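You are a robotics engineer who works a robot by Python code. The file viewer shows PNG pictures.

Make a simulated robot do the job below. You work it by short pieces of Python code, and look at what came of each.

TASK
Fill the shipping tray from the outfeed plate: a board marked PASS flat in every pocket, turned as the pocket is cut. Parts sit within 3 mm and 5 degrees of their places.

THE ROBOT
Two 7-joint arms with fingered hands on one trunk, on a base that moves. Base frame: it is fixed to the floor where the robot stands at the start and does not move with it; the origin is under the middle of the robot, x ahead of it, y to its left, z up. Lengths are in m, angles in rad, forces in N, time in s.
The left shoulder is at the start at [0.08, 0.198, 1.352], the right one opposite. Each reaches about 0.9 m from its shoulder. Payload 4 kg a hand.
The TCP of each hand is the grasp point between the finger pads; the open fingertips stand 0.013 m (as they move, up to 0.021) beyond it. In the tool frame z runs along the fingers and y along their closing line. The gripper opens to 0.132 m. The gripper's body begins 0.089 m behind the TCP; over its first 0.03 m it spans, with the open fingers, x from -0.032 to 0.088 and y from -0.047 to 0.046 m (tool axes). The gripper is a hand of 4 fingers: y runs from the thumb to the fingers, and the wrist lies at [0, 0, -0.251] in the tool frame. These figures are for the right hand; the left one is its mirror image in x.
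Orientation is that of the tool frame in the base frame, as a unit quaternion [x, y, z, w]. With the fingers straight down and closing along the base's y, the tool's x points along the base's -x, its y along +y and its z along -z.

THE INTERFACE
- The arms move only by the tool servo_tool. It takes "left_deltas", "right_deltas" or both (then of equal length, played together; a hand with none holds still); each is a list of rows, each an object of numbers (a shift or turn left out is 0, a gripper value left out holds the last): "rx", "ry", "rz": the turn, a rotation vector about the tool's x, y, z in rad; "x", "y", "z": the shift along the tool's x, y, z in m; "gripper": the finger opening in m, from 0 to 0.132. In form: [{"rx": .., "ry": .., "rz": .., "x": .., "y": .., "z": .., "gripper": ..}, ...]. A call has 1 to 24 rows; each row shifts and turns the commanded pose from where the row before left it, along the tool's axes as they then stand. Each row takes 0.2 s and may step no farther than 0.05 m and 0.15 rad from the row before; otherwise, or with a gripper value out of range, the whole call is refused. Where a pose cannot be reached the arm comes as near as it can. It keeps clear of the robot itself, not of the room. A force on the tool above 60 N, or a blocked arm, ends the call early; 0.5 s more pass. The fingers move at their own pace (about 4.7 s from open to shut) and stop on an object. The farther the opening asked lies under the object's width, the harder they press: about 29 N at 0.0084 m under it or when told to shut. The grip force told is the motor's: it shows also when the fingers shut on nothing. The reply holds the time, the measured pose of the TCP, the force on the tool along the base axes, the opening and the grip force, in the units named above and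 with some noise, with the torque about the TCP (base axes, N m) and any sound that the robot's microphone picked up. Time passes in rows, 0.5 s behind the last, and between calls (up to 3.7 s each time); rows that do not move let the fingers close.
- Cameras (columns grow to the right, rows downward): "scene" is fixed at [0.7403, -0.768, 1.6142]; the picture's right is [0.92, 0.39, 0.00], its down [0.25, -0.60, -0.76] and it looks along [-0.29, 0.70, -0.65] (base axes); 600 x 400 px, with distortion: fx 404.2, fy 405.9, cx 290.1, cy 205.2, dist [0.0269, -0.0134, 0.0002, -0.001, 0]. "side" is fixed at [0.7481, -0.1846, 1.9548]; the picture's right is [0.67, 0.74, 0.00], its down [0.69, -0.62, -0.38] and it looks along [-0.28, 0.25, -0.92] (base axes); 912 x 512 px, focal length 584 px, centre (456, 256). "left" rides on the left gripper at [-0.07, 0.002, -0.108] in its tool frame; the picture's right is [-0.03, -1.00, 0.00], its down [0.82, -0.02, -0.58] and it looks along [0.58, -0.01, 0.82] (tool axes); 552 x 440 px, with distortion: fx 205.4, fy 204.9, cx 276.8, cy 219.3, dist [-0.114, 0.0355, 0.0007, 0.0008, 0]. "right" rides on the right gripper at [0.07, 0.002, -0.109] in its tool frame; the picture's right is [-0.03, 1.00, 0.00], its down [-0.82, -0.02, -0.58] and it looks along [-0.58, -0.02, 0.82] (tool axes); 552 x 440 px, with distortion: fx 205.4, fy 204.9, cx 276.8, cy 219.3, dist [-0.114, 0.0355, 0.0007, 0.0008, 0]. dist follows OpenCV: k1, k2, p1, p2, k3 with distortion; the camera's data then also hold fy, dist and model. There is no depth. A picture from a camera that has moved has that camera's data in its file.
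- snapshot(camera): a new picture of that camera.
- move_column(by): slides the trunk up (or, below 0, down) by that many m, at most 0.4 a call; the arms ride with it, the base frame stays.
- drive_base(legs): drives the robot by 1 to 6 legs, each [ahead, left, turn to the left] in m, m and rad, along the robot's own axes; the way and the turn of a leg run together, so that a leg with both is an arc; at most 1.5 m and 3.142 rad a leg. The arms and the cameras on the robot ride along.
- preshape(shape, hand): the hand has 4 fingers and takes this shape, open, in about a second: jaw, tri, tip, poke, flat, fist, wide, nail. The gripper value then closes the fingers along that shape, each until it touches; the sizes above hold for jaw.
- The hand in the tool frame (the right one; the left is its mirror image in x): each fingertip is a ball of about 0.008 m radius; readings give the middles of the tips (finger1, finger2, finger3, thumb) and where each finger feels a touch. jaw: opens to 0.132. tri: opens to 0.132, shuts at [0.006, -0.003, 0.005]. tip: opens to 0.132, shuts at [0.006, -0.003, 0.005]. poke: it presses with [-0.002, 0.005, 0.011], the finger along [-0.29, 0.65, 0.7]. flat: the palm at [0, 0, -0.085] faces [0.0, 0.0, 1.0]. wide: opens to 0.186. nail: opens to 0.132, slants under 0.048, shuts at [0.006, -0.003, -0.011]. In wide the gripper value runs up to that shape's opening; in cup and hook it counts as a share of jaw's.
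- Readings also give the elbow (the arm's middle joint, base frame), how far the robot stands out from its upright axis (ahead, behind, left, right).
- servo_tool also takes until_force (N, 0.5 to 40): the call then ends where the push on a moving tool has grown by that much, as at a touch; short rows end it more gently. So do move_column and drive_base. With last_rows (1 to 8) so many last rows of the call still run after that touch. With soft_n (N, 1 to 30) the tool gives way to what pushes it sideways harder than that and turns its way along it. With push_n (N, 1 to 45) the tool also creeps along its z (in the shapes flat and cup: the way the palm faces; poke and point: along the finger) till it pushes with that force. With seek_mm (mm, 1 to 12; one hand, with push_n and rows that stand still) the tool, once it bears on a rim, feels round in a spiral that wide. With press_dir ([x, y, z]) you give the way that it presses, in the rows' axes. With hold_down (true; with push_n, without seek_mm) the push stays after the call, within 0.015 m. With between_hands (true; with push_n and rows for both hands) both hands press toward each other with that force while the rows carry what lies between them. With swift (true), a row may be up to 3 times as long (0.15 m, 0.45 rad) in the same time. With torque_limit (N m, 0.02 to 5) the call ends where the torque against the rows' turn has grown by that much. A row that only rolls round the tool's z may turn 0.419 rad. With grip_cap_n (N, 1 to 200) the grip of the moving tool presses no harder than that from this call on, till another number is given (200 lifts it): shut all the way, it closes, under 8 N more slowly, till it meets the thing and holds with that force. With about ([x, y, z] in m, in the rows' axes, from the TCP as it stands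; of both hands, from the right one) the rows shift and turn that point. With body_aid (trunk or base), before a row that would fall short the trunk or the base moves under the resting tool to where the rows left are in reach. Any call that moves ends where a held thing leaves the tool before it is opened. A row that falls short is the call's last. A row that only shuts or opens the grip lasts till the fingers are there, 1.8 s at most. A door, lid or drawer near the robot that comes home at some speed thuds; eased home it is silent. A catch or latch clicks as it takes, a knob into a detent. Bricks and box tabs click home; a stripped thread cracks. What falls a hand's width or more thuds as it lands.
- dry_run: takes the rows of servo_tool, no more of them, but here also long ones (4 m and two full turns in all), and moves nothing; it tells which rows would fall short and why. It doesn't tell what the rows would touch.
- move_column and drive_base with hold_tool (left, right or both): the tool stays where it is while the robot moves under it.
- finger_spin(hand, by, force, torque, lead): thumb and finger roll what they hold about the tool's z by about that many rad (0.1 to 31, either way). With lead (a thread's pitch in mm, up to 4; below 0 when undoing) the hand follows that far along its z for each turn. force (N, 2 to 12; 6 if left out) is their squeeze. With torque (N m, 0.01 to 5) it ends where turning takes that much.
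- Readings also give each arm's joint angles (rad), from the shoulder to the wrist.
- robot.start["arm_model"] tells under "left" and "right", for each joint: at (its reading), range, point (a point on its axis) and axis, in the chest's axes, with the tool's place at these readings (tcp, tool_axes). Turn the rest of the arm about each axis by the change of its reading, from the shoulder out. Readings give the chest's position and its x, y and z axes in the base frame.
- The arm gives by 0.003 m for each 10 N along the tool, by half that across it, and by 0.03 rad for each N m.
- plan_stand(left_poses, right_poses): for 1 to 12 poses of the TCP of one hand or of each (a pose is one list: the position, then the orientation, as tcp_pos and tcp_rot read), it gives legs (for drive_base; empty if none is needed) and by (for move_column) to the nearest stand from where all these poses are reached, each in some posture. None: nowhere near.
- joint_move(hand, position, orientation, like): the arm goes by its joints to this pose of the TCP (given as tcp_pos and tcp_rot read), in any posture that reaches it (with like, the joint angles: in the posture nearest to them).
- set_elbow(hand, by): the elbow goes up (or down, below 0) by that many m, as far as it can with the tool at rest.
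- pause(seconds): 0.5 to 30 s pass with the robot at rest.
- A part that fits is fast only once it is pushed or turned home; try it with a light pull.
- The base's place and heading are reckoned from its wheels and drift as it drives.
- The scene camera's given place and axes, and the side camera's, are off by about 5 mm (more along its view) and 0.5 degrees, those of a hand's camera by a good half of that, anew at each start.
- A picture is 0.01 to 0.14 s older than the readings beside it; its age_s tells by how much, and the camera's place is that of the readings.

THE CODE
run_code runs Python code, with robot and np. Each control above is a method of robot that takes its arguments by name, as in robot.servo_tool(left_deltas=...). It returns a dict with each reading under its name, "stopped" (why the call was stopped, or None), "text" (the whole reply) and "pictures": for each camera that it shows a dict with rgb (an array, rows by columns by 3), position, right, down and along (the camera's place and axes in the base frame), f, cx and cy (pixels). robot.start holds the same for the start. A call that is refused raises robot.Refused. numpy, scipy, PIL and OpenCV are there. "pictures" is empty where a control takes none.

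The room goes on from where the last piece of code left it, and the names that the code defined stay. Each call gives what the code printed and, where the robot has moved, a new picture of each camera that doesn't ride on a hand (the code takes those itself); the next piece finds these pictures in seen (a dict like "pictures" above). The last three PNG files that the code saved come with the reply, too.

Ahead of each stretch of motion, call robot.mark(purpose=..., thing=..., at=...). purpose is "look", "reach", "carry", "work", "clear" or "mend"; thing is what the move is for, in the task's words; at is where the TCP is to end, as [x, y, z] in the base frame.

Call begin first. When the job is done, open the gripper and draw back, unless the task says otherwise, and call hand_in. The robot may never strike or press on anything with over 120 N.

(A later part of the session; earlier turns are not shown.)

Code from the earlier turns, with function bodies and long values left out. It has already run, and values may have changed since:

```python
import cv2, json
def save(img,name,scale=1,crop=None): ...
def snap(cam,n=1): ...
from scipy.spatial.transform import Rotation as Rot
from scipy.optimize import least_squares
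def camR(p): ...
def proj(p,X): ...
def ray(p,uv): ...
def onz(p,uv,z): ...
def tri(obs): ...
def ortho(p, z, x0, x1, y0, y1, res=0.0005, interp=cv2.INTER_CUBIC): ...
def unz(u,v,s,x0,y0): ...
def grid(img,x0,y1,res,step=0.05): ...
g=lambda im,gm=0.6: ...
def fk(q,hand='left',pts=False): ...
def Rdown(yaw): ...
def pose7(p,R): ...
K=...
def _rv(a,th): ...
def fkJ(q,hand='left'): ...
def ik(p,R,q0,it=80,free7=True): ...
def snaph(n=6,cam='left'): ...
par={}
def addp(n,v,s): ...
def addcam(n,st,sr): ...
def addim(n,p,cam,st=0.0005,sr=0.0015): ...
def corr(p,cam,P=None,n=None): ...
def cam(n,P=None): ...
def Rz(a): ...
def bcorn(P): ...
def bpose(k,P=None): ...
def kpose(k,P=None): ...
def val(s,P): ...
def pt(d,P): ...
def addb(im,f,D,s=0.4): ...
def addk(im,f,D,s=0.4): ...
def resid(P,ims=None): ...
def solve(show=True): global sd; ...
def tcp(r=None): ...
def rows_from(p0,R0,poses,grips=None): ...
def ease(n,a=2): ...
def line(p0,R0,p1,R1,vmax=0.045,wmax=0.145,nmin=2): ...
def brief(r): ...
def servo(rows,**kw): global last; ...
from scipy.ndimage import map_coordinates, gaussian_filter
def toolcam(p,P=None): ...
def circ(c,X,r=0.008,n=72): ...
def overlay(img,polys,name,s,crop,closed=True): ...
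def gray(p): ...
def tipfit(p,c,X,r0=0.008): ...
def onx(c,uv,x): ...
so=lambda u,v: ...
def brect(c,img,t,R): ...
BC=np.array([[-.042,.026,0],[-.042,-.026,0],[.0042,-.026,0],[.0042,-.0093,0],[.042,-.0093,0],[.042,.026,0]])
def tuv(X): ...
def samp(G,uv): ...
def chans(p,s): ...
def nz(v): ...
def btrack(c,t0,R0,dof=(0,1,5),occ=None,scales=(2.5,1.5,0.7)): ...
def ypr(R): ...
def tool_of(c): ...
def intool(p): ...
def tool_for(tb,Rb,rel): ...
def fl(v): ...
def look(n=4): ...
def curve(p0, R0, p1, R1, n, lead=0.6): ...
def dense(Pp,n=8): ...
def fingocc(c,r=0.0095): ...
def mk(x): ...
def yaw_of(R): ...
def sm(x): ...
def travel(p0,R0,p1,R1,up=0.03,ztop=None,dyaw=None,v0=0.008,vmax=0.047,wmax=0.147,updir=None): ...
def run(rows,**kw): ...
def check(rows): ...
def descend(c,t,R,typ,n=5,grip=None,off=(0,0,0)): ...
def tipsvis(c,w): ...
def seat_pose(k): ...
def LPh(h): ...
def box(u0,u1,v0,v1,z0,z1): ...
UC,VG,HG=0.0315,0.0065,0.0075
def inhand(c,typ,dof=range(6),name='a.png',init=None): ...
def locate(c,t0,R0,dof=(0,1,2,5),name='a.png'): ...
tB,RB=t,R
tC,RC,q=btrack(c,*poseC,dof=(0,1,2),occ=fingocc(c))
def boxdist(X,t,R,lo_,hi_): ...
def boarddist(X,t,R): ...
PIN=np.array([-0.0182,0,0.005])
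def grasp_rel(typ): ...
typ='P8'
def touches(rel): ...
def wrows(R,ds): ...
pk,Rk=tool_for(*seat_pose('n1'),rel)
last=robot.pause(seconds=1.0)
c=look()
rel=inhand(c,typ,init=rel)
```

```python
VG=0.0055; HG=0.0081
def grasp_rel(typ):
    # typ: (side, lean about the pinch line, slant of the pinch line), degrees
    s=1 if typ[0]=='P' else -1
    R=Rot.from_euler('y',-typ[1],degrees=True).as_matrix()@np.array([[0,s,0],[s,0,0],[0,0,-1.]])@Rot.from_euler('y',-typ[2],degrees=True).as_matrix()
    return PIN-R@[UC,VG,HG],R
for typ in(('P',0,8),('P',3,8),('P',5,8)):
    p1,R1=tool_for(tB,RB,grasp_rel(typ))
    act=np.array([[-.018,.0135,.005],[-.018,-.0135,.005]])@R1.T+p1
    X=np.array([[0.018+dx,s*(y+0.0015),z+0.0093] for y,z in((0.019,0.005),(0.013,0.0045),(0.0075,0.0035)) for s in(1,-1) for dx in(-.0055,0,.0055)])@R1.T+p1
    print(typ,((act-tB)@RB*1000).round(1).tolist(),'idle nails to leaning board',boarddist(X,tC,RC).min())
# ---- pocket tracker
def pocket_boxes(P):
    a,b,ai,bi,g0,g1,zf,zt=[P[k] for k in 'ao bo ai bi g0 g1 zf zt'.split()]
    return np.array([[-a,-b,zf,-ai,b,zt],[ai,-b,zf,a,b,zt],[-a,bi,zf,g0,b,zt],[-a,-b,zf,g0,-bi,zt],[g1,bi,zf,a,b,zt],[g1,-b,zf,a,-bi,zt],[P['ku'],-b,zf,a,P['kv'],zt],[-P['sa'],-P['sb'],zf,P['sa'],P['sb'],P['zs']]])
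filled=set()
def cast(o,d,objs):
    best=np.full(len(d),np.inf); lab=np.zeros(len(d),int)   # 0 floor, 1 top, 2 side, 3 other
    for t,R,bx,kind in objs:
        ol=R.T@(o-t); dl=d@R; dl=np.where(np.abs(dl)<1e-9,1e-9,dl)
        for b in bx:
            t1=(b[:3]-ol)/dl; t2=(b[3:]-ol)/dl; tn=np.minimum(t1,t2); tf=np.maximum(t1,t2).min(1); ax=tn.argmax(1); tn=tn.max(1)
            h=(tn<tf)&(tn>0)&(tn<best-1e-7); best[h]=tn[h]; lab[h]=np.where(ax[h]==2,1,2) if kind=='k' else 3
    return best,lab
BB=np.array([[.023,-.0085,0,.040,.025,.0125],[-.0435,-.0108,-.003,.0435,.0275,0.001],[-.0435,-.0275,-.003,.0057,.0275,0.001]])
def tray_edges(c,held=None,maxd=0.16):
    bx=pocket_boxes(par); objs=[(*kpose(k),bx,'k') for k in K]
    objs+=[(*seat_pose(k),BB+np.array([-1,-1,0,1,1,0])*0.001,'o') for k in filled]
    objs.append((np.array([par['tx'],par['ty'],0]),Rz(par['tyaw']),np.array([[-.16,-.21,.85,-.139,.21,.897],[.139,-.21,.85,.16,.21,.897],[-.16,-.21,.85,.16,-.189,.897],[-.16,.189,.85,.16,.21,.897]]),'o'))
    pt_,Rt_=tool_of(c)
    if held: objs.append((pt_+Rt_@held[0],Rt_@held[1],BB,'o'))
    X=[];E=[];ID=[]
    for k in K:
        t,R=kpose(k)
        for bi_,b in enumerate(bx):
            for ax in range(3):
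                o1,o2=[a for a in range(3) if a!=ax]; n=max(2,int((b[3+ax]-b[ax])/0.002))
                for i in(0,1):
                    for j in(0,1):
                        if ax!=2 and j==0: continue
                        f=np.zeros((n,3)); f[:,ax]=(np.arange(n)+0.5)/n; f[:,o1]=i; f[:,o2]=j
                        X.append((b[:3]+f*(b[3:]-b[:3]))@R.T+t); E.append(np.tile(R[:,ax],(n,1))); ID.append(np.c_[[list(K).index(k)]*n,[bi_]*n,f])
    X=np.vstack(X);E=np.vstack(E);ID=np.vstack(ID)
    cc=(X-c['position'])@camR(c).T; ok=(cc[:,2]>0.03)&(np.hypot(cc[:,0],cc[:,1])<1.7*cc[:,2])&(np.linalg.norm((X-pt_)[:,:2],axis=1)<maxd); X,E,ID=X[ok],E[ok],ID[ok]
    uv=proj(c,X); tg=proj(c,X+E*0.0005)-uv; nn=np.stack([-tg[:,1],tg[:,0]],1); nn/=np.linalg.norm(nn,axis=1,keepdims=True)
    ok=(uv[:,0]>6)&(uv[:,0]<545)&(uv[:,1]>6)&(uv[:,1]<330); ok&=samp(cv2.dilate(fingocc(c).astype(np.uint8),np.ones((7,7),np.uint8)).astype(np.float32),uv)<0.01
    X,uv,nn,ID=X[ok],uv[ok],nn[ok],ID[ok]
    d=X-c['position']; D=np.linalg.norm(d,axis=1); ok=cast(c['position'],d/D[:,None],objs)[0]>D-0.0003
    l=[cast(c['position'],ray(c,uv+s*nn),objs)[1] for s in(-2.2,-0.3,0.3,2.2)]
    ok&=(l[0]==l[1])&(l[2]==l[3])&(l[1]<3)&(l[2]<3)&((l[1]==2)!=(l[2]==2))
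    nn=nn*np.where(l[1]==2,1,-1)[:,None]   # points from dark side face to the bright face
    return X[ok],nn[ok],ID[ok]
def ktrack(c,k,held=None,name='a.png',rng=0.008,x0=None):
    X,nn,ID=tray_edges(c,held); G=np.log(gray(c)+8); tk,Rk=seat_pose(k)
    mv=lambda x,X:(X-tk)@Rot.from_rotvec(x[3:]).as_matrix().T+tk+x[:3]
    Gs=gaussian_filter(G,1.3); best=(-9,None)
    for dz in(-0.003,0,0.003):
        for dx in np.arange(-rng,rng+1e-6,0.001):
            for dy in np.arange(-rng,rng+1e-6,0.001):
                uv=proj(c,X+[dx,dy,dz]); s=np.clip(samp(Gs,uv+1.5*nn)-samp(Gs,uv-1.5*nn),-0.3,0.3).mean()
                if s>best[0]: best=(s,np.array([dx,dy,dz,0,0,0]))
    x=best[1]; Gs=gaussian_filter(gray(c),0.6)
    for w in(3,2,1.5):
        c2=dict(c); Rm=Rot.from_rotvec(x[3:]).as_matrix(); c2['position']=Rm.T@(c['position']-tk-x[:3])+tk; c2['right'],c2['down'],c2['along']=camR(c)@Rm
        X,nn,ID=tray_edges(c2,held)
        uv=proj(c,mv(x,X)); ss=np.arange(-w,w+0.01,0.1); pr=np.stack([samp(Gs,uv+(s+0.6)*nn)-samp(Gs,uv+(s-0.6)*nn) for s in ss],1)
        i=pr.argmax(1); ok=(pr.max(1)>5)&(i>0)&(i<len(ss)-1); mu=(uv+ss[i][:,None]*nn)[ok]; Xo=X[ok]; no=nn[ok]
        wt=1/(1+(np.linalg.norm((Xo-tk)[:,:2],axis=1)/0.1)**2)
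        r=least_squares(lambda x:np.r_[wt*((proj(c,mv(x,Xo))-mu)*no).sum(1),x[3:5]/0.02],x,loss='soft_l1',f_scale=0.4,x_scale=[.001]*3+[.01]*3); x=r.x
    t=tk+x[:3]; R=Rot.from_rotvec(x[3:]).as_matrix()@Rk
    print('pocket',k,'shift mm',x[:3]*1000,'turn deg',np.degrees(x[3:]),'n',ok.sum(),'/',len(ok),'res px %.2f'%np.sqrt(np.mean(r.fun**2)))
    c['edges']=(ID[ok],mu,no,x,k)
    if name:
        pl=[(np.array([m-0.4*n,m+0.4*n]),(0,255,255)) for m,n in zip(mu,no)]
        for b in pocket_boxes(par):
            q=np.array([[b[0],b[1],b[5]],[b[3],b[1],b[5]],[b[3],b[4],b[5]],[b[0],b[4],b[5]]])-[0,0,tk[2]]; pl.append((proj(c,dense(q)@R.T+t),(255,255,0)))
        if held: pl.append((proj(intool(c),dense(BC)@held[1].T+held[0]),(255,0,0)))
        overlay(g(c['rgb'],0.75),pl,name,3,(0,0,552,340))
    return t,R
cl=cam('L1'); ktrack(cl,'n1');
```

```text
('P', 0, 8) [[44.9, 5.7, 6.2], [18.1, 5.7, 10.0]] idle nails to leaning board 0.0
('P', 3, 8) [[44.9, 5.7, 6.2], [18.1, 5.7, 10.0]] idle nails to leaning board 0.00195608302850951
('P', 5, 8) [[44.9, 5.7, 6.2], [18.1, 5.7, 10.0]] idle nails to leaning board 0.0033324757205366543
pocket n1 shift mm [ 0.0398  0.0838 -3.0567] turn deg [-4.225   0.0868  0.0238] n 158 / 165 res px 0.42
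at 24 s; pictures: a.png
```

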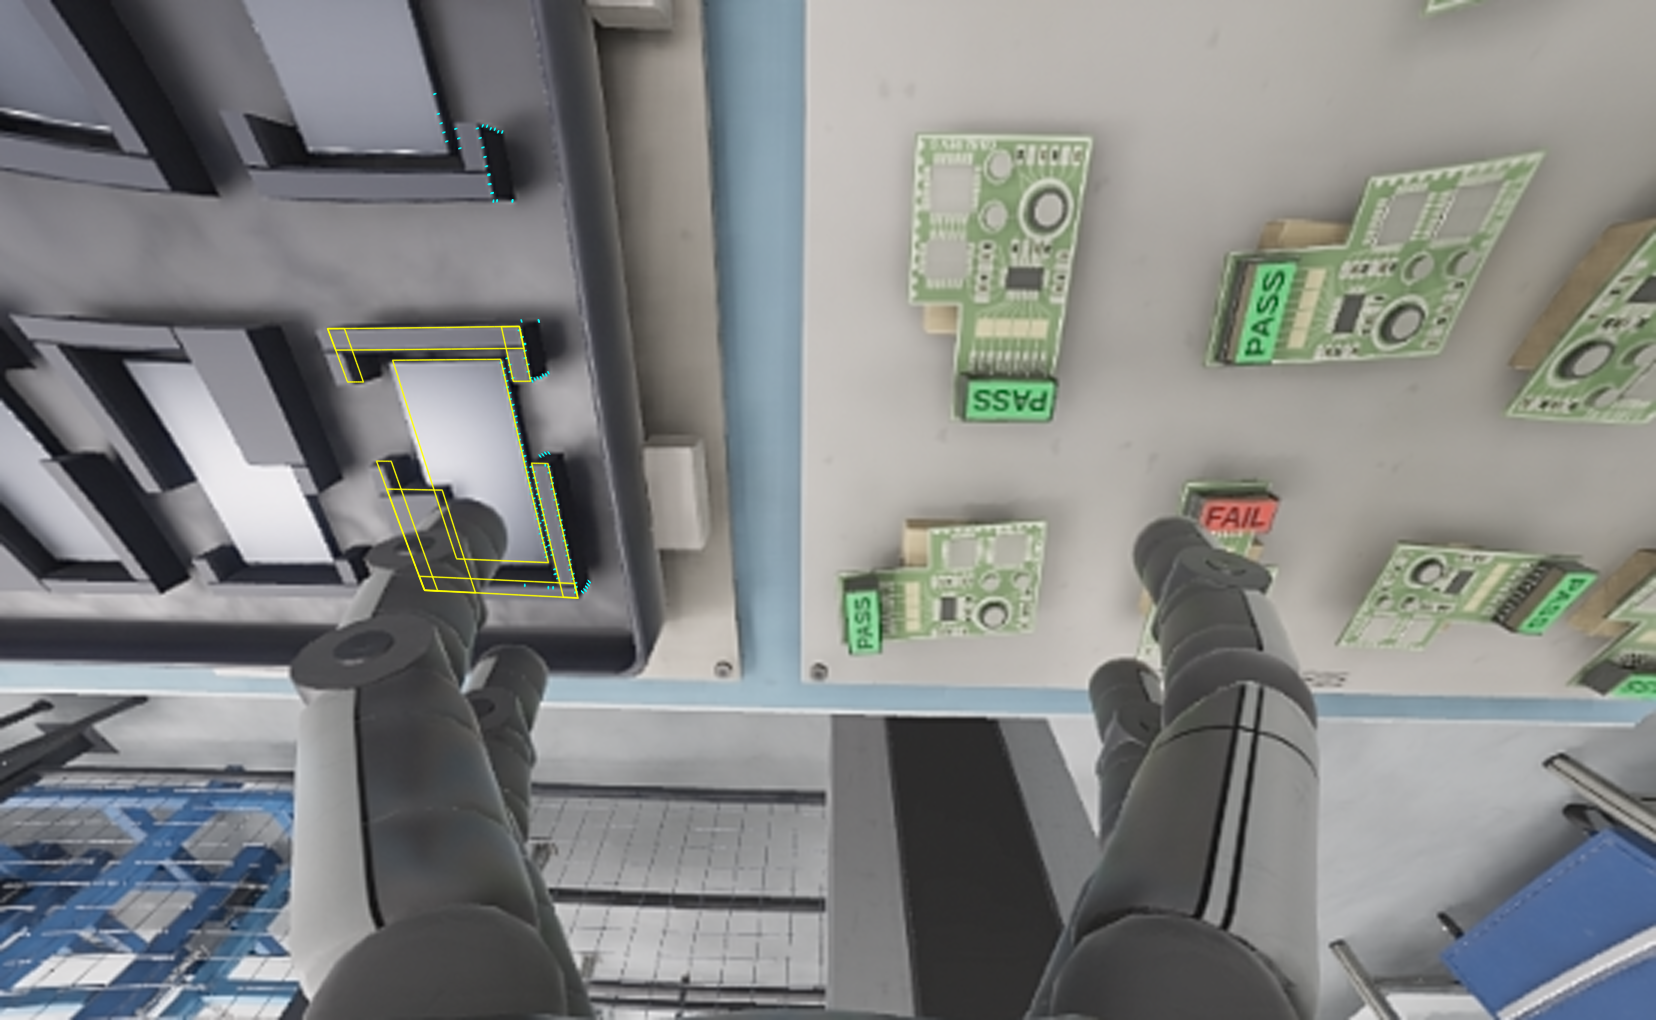

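```python
import inspect
_ls=least_squares
def ktrack(c,k,held=None,name='a.png',rng=0.007):
    X,nn,ID=tray_edges(c,held); G=np.log(gray(c)+8); tk,Rk=seat_pose(k)
    mv=lambda x,X:(X-tk)@Rot.from_rotvec(x[3:]).as_matrix().T+tk+x[:3]
    Gs=gaussian_filter(G,1.3); best=(-9,None)
    for dz in(-0.003,0,0.003):
        for dx in np.arange(-rng,rng+1e-6,0.001):
            for dy in np.arange(-rng,rng+1e-6,0.001):
                uv=proj(c,X+[dx,dy,dz]); s=np.clip(samp(Gs,uv+1.5*nn)-samp(Gs,uv-1.5*nn),-0.3,0.3).mean()
                if s>best[0]: best=(s,np.array([dx,dy,dz,0,0,0]))
    x=best[1]; Gs=gaussian_filter(gray(c),0.6)
    for w in(3,2,1.5):
        c2=dict(c); Rm=Rot.from_rotvec(x[3:]).as_matrix(); c2['position']=Rm.T@(c['position']-tk-x[:3])+tk; c2['right'],c2['down'],c2['along']=camR(c)@Rm
        X,nn,ID=tray_edges(c2,held)
        uv=proj(c,mv(x,X)); ss=np.arange(-w,w+0.01,0.1); pr=np.stack([samp(Gs,uv+(s+0.6)*nn)-samp(Gs,uv+(s-0.6)*nn) for s in ss],1)
        i=pr.argmax(1); ok=(pr.max(1)>5)&(i>0)&(i<len(ss)-1); mu=(uv+ss[i][:,None]*nn)[ok]; Xo=X[ok]; no=nn[ok]
        wt=1/(1+(np.linalg.norm((Xo-tk)[:,:2],axis=1)/0.1)**2)
        r=least_squares(lambda x:np.r_[wt*((proj(c,mv(x,Xo))-mu)*no).sum(1),np.repeat(x[3:5]/0.015,16)],x,loss='soft_l1',f_scale=0.4,x_scale=[.001]*3+[.01]*3); x=r.x
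    t=tk+x[:3]; R=Rot.from_rotvec(x[3:]).as_matrix()@Rk
    print('pocket',k,'shift mm',x[:3]*1000,'turn deg',np.degrees(x[3:]),'n',ok.sum(),'/',len(ok),'res px %.2f'%np.sqrt(np.mean(r.fun**2)))
    c['edges']=(ID[ok],mu,no,x,k)
    if name:
        pl=[(np.array([m-0.4*n,m+0.4*n]),(0,255,255)) for m,n in zip(mu,no)]
        for b in pocket_boxes(par):
            q=np.array([[b[0],b[1],b[5]],[b[3],b[1],b[5]],[b[3],b[4],b[5]],[b[0],b[4],b[5]]])-[0,0,tk[2]]; pl.append((proj(c,dense(q)@R.T+t),(255,255,0)))
        if held: pl.append((proj(intool(c),dense(BC)@held[1].T+held[0]),(255,0,0)))
        overlay(g(c['rgb'],0.75),pl,name,3,(0,0,552,340))
    return t,R
typ=('P',3.5,8)
p0,R0_=tool_of(c); tw=p0+R0_@rel[0]; Rw=R0_@rel[1]; print(tw,ypr(Rw),(tw+Rw@[0.014,0,0])[2]-tB[2])
tflat=np.r_[tw[:2],tB[2]]; Rflat=Rz(np.radians(ypr(Rw)[0]))
pd=p0-[0,0,0.003]; p1,R1=tool_for(tflat,Rflat,grasp_rel(typ)); print(pd+R0_@PIN,p1+R1@PIN)
rows=rows_from(p0,R0_,[(p0-[0,0,0.002],R0_),(pd,R0_)])+[{'gripper':0.022}]+rows_from(pd,R0_,line(pd,R0_,p1,R1,nmin=3))
robot.mark(purpose='mend',thing='PASS board: grip lower on its connector',at=fl(p1))
if check(rows):
    servo(rows); c=look(); rel=inhand(c,typ); touches(rel)
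```

```text
[0.5982 0.0967 0.8733] [-177.8574   -2.6473    0.8842] 0.002741721366948391
[0.5675 0.0903 0.882 ] [0.5669 0.09   0.8794]
t 26.4 stop None 
 pos [0.5659, 0.0709, 0.8886] rot [0.716, -0.694, 0.07, -0.03] F [0.4, -1.1, 0.7] T [-0.01, -0.03, 0.04] w 0.0213 g 0.0 
 tips [[-0.0177, 0.0189, 0.0047], [0.0183, 0.0188, 0.005], [0.0179, -0.0194, 0.005], [-0.0184, -0.0188, 0.0052]] 
 q [-0.394, -0.604, 0.923, 1.611, 2.347, 2.22, -0.363] chest [0.1833, -0.0014, 1.3512]
  {"left joints allow a turn about the tool's z of": [2.793, -3.491]}
board off nominal at pinch (u,v,up) mm [-1.1247 -0.0843 -1.3041] ypr [0.352  0.3547 0.6669] ncc 0.874
at 26 s; pictures: scene, side, a.png
```

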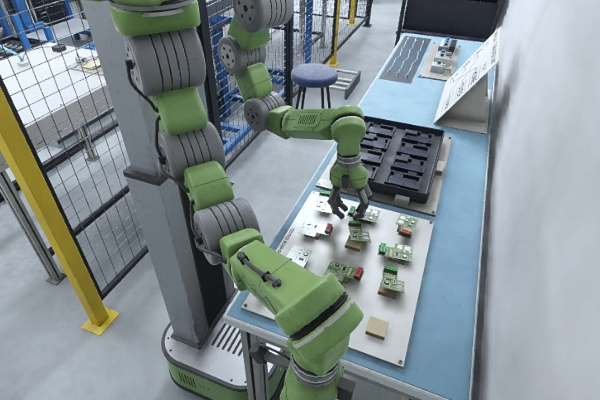

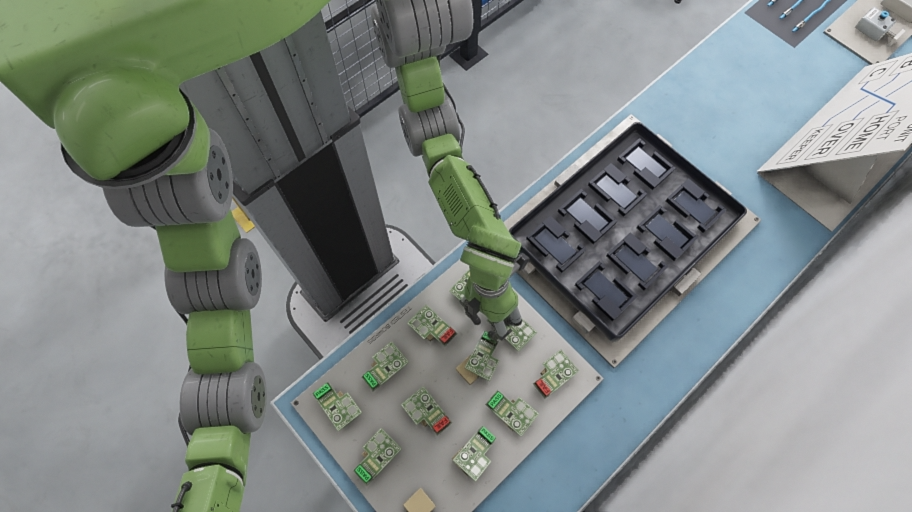

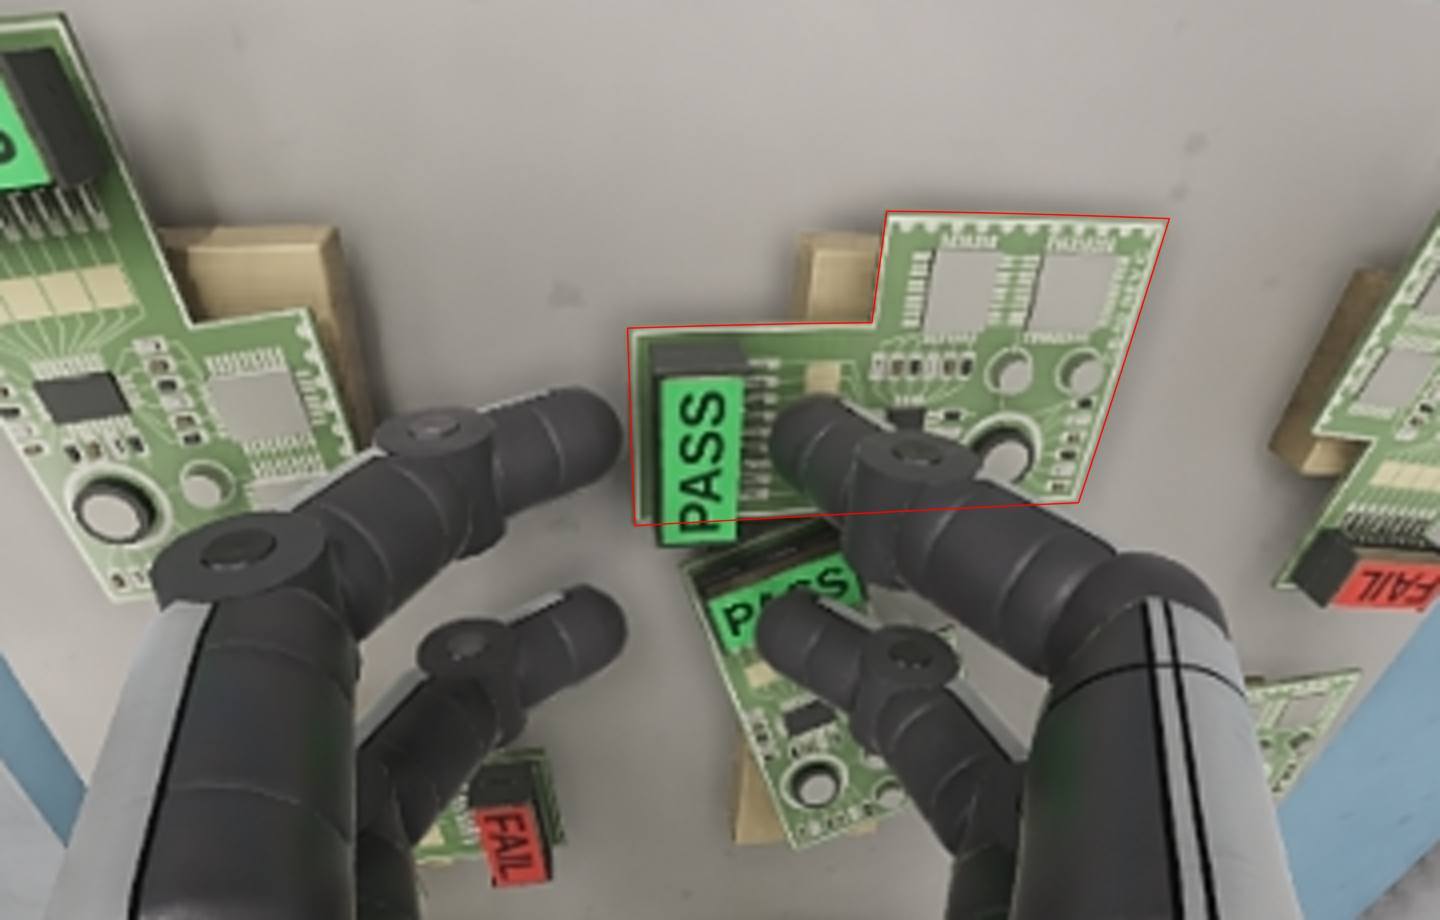

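```python
def pinch_err(rel,typ):
    t0,R0=grasp_rel(typ); return rel[0]-t0+(rel[1]-R0)@[UC,VG,HG]
e=pinch_err(rel,typ); print(e)
r=servo([{'y':float(e[1]*0.7),'z':float(e[2]+0.0003)},{'gripper':0.004},{}],grip_cap_n=4)
c=look(); rel=inhand(c,typ,init=rel); touches(rel)
```

```text
[-0.0002 -0.0009  0.0014]
t 27.9 stop None 
 pos [0.5675, 0.0718, 0.8877] rot [0.716, -0.694, 0.07, -0.03] F [-0.9, 0.1, 1.7] T [0.03, -0.03, 0.01] w 0.0077 g 4.2 
 tips [[-0.0181, 0.0134, 0.0064], [0.0177, 0.0073, 0.0039], [0.0179, -0.007, 0.0027], [-0.0177, -0.0125, 0.005]] 
 q [-0.393, -0.599, 0.918, 1.607, 2.351, 2.213, -0.361] chest [0.1833, -0.0015, 1.3512]
  {'left_mean force': [0.25, 0.1, 1.49], 'left_touch': [[-0.019, 0.0081, 0.007], None, None, [-0.0205, -0.0093, 0.0081]], 'right_mean force': [-0.12, 0.25, -0.06], "left joints allow a turn about the tool's z of": [2.793, -3.491]}
board off nominal at pinch (u,v,up) mm [ 0.0407 -0.1723 -1.0021] ypr [0.876  4.6706 0.9834] ncc 0.886
 touch in board frame [39.3368  4.8524  6.5936]
 touch in board frame [21.8773  3.6856  6.435 ]
at 28 s; pictures: scene, side, a.png
```

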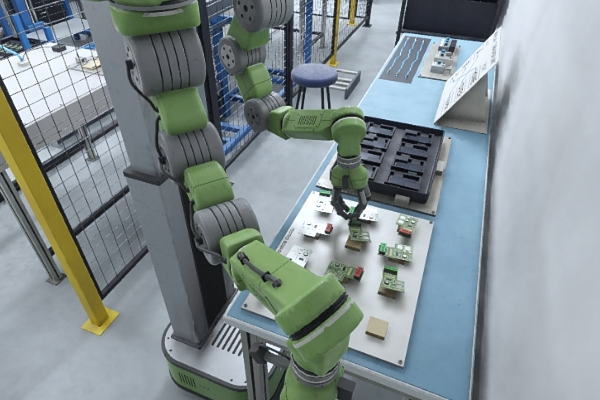

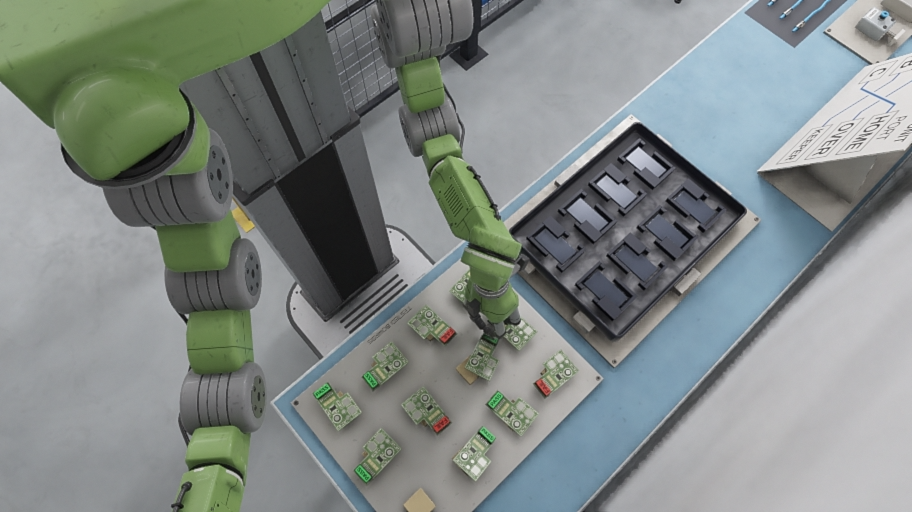

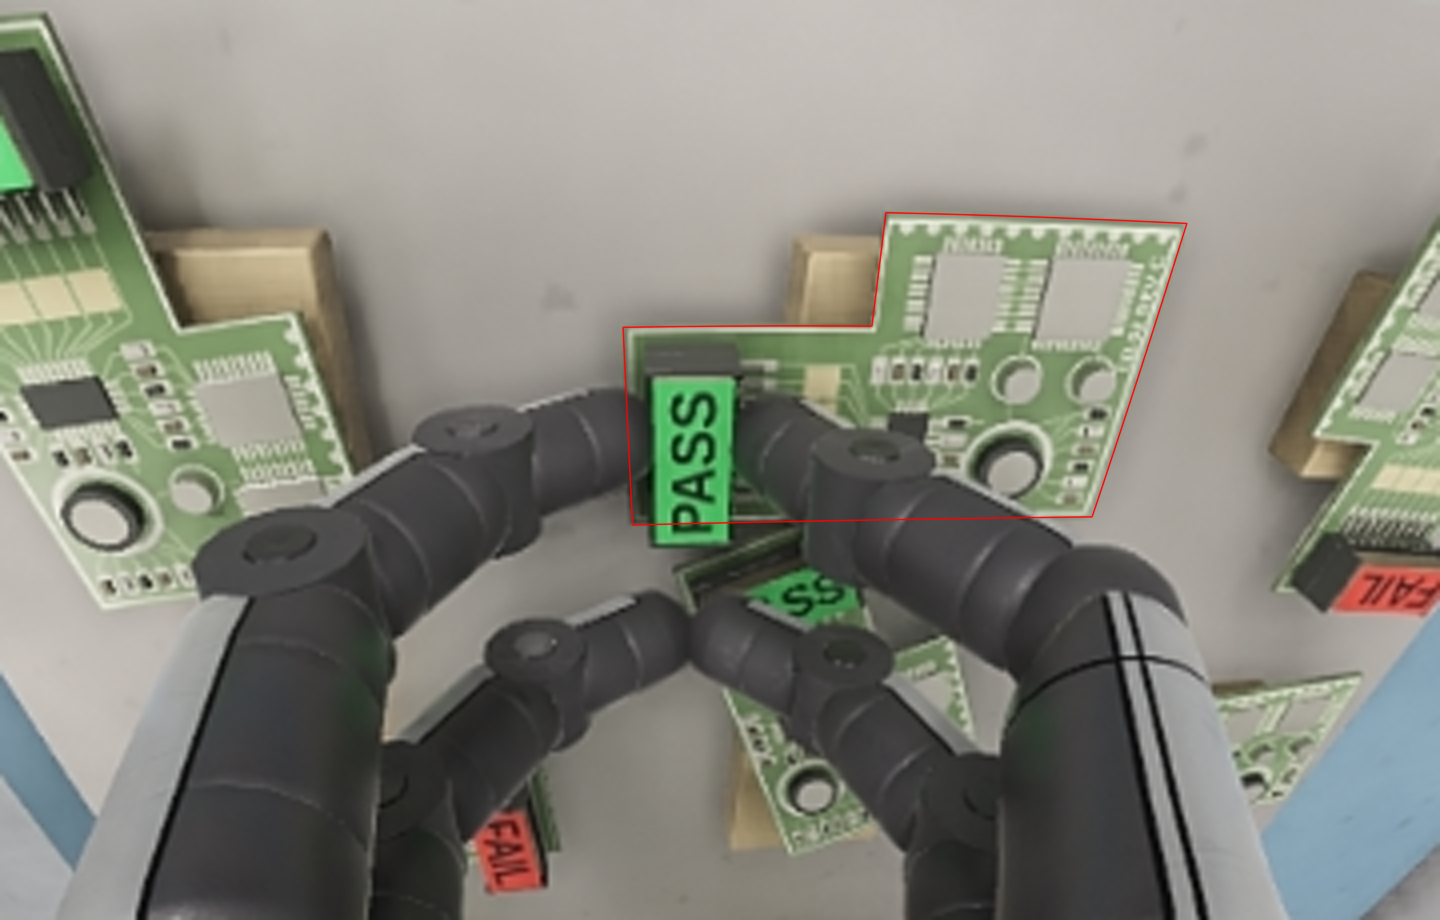

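```python
def Ry(d): return Rot.from_euler('y',d,degrees=True).as_matrix()
def over(tk,Rk,rel,h,pitch=0,du=0,dv=0):
    # tool pose with the board's top, at its connector end, h above the wall top
    Rb=Rk@Ry(pitch); e=tk+Rk@[0.042+du,dv,par['zt']-par['zs']-0.0016+h]
    return tool_for(e-Rb@[0.042,0,0],Rb,rel)
KOFF=np.array([0,0.001,0])
def carry(c,k,rel,ztop=0.945,dyaw=None,h=0.02):
    p0,R0=tool_of(c); tk,Rk=seat_pose(k); p1,R1=over(tk+KOFF,Rk,rel,h)
    ps=travel(p0,R0,p1,R1,up=0.02,ztop=ztop,dyaw=dyaw); rows=rows_from(p0,R0,ps); print(len(rows),'rows')
    # clearance of board and nails over rim and plate
    Pp=np.vstack([dense(BC)@rel[1].T+rel[0]+[0,0,0.0016],[[x,y,0.0145] for x in(-.026,-.01,.01,.026) for y in(-.015,.015)]]); mn=1
    for (pa,Ra),(pb,Rb) in zip(ps[:-1],ps[1:]):
        for s in np.linspace(0,1,8):
            X=(1-s)*(Pp@Ra.T+pa)+s*(Pp@Rb.T+pb); dx=np.abs(X[:,0]-par['tx']); dy=np.abs(X[:,1]-par['ty'])
            on=(dx<0.16)&(dy<0.21)&((dx>0.14)|(dy>0.19))
            if on.any(): mn=min(mn,X[on,2].min()-0.896)
    print('rim clearance',mn)
    if mn>0.005 and check(rows):
        robot.mark(purpose='carry',thing='PASS board to its tray pocket',at=fl(p1-[0,0,h-0.002])); run(rows); return True
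k='n1'
if carry(c,k,rel):
    c=look(); rel=inhand(c,typ,init=rel,name='b.png'); touches(rel); tk,Rk=ktrack(c,k,rel)
```

```text
9 rows
rim clearance 0.010726512200764593
left hand would fall short: row 7 (row 7: the arm would meet the robot's body; short by 0.01 m and 0.0 rad; another posture of the arm reaches the last pose; with body_aid the robot looks for a place from which the rows are in reach)
left fingertips at the last pose, as now bent (base frame): [[0.493, 0.272, 0.913], [0.498, 0.236, 0.917], [0.512, 0.236, 0.919], [0.519, 0.271, 0.916]]
at 28 s; pictures: scene, side
```

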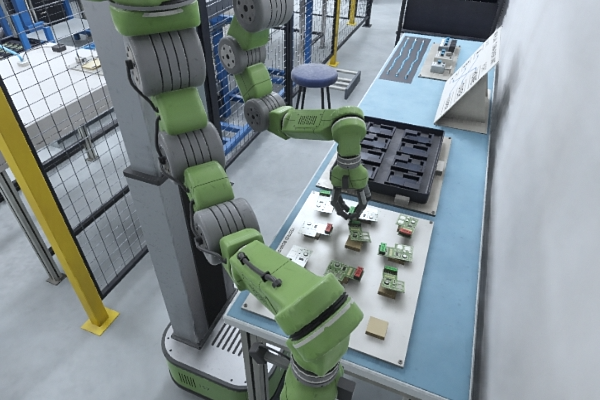

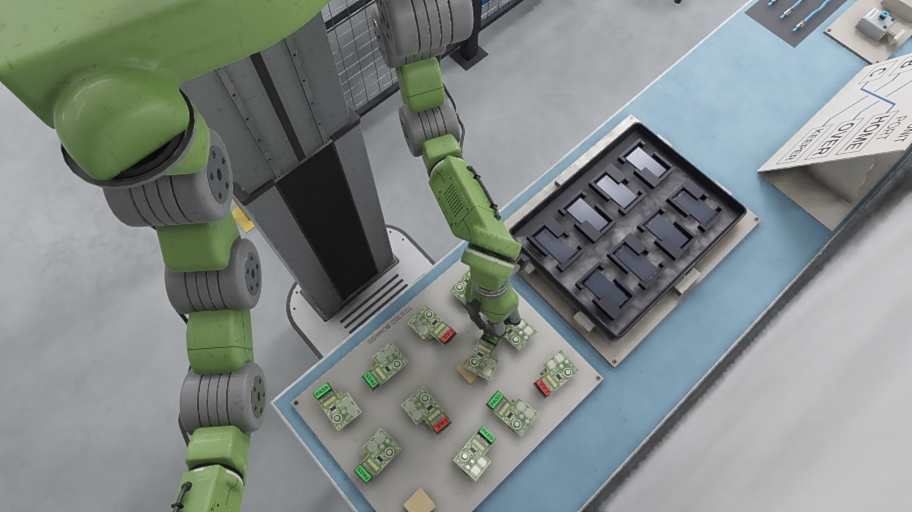

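```python
p0,R0_=tool_of(c)
for k in('n1','f2','n3'):
  for zt_,vm in((0.938,0.047),(0.945,0.035),(0.955,0.047)):
    tk,Rk=seat_pose(k); p1,R1=over(tk+KOFF,Rk,rel,0.02)
    ps=travel(p0,R0_,p1,R1,up=0.02,ztop=zt_,vmax=vm)+[over(tk+KOFF,Rk,rel,0.01),over(tk+KOFF,Rk,rel,0.002,-3)]
    print(k,zt_,vm,len(ps),robot.dry_run(left_deltas=rows_from(p0,R0_,ps))['text'].split('\n')[0])
```

```text
n1 0.938 0.047 11 left hand would fall short: row 7 (row 7: the arm would meet the robot's body; short by 0.01 m and 0.0 rad; another posture of the arm reaches the last pose; with body_aid the robot looks for a place from which the rows are in reach)
n1 0.945 0.035 12 left hand would fall short: row 8 (row 8: the arm would meet the robot's body; short by 0.019 m and 0.017 rad; another posture of the arm reaches the last pose; with body_aid the robot looks for a place from which the rows are in reach)
n1 0.955 0.047 11 left hand would fall short: row 7, 8, 9 (row 7: the arm would meet the robot's body; short by 0.012 m and 0.0 rad; another posture of the arm reaches the last pose; with body_aid the robot looks for a place from which the rows are in reach)
f2 0.938 0.047 12 every row is in reach
f2 0.945 0.035 14 every row is in reach
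f2 0.955 0.047 13 every row is in reach
n3 0.938 0.047 14 every row is in reach
n3 0.945 0.035 17 every row is in reach
n3 0.955 0.047 15 left hand would fall short: row 7 (row 7: the arm would meet the robot's body; short by 0.022 m and 0.0 rad; another posture of the arm reaches the last pose; with body_aid the robot looks for a place from which the rows are in reach)
at 28 s; pictures: scene, side
```

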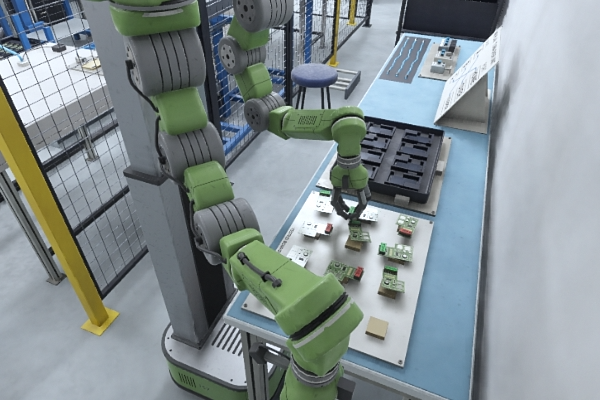

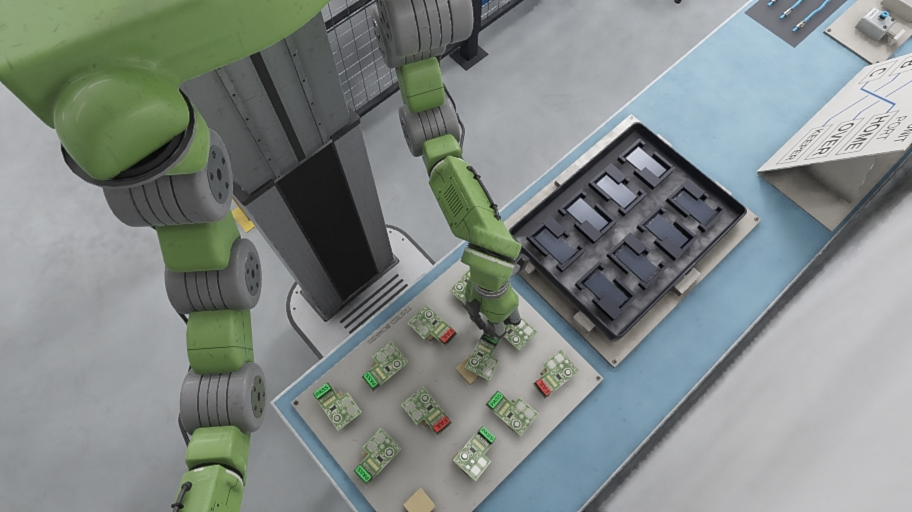

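```python
k='f2'
if carry(c,k,rel):
    c=look(); rel=inhand(c,typ,init=rel,name='b.png'); touches(rel); tk,Rk=ktrack(c,k,rel)
```

```text
11 rows
rim clearance 0.03161731343064422
t 30.5 stop None 
 pos [0.6378, 0.3479, 0.9212] rot [-0.702, 0.711, -0.04, 0.001] F [0.0, 0.4, -0.1] T [-0.01, 0.03, 0.0] w 0.0072 g 3.8 
 tips [[-0.0181, 0.0134, 0.0064], [0.0177, 0.0073, 0.0039], [0.0184, -0.0068, 0.0042], [-0.0177, -0.0125, 0.005]] 
 q [0.428, -0.321, 1.157, 1.068, 2.316, 2.388, -1.316] chest [0.1831, -0.0005, 1.3513]
  {'left_touch': [[-0.0185, 0.0077, 0.0065], None, None, [-0.0191, -0.0074, 0.0064]], "left joints allow a turn about the tool's z of": [1.745, -4.712]}
board off nominal at pinch (u,v,up) mm [-0.0415 -0.2107 -1.1129] ypr [0.5545 4.3027 0.9775] ncc 0.89
 touch in board frame [39.0438  5.4154  7.2052]
 touch in board frame [23.9742  4.9728  8.2493]
pocket f2 shift mm [1.5161 0.3022 1.7016] turn deg [ 0.1223 -0.0627 -0.1334] n 251 / 361 res px 0.26
at 30 s; pictures: scene, side, b.png, a.png
```

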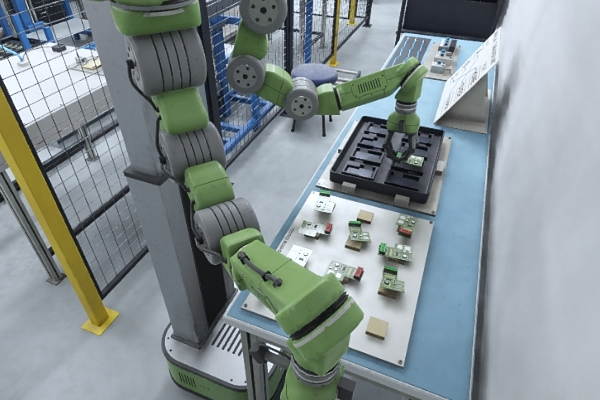

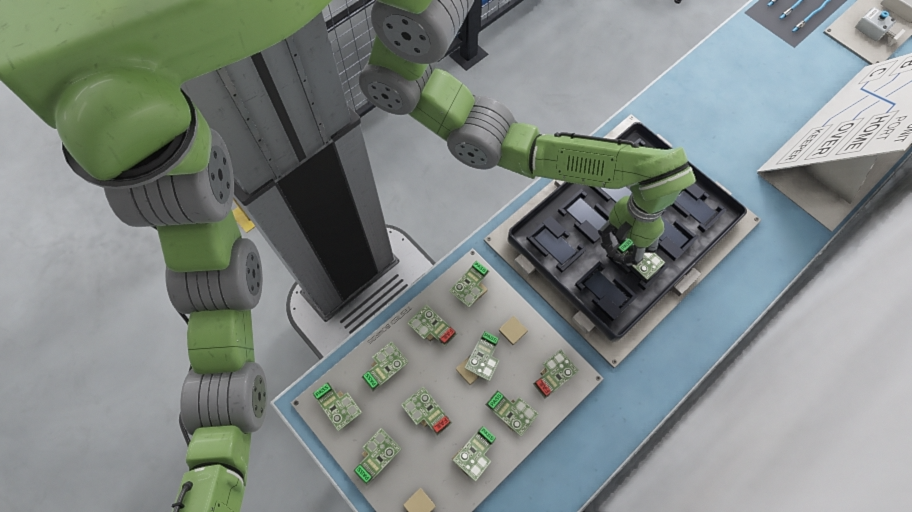

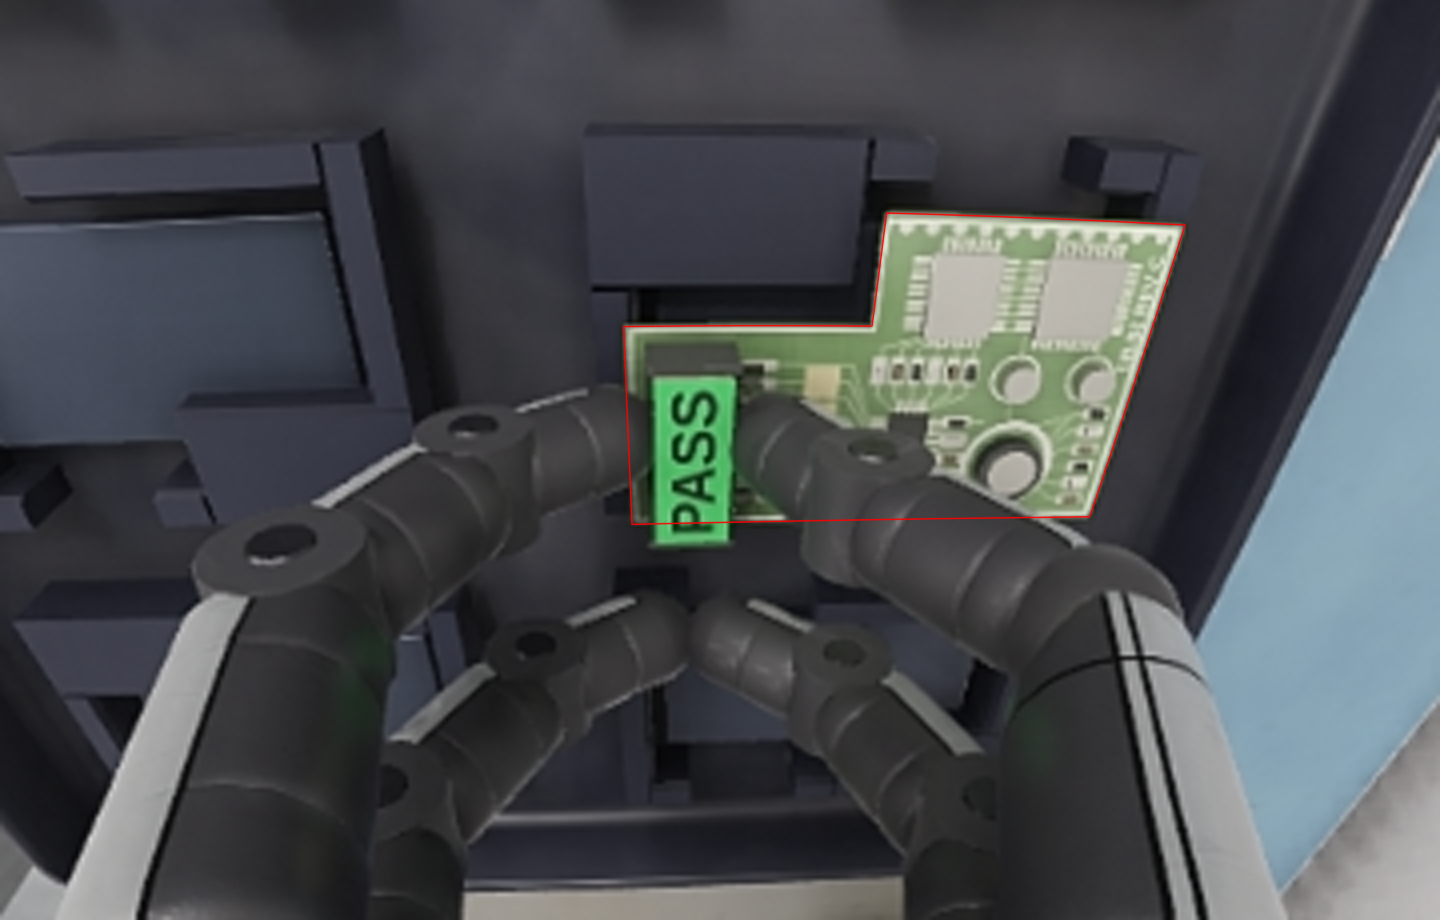

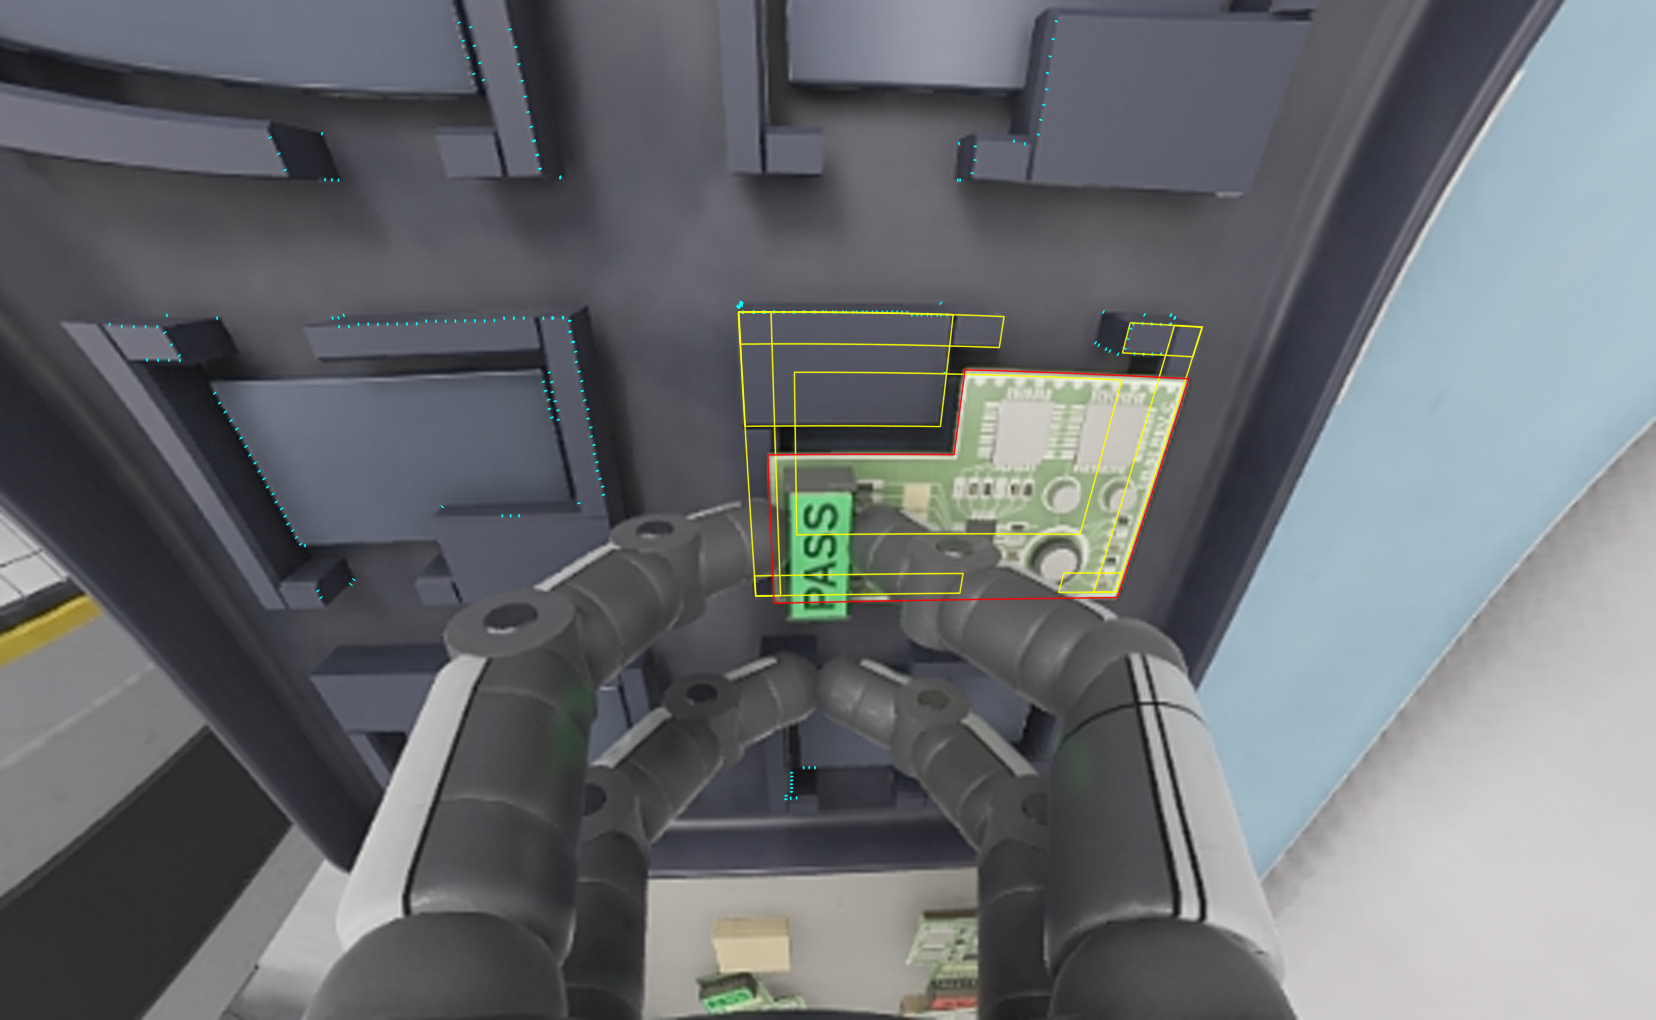

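```python
cc=look(10); cF2=cc
im=np.clip((cc['rgb']-15)*2.8,0,255)
save(im,'a.png',6,(10,0,290,210)); save(im,'b.png',6,(220,0,460,210))
ci=dict(cc); ci['rgb']=im
save(grid(ortho(ci,par['zt']+0.0017,0.47,0.74,0.32,0.48,0.0002),0.47,0.48,0.0002,0.01),'c.png')
```

```text
at 30 s; pictures: a.png, b.png, c.png
```

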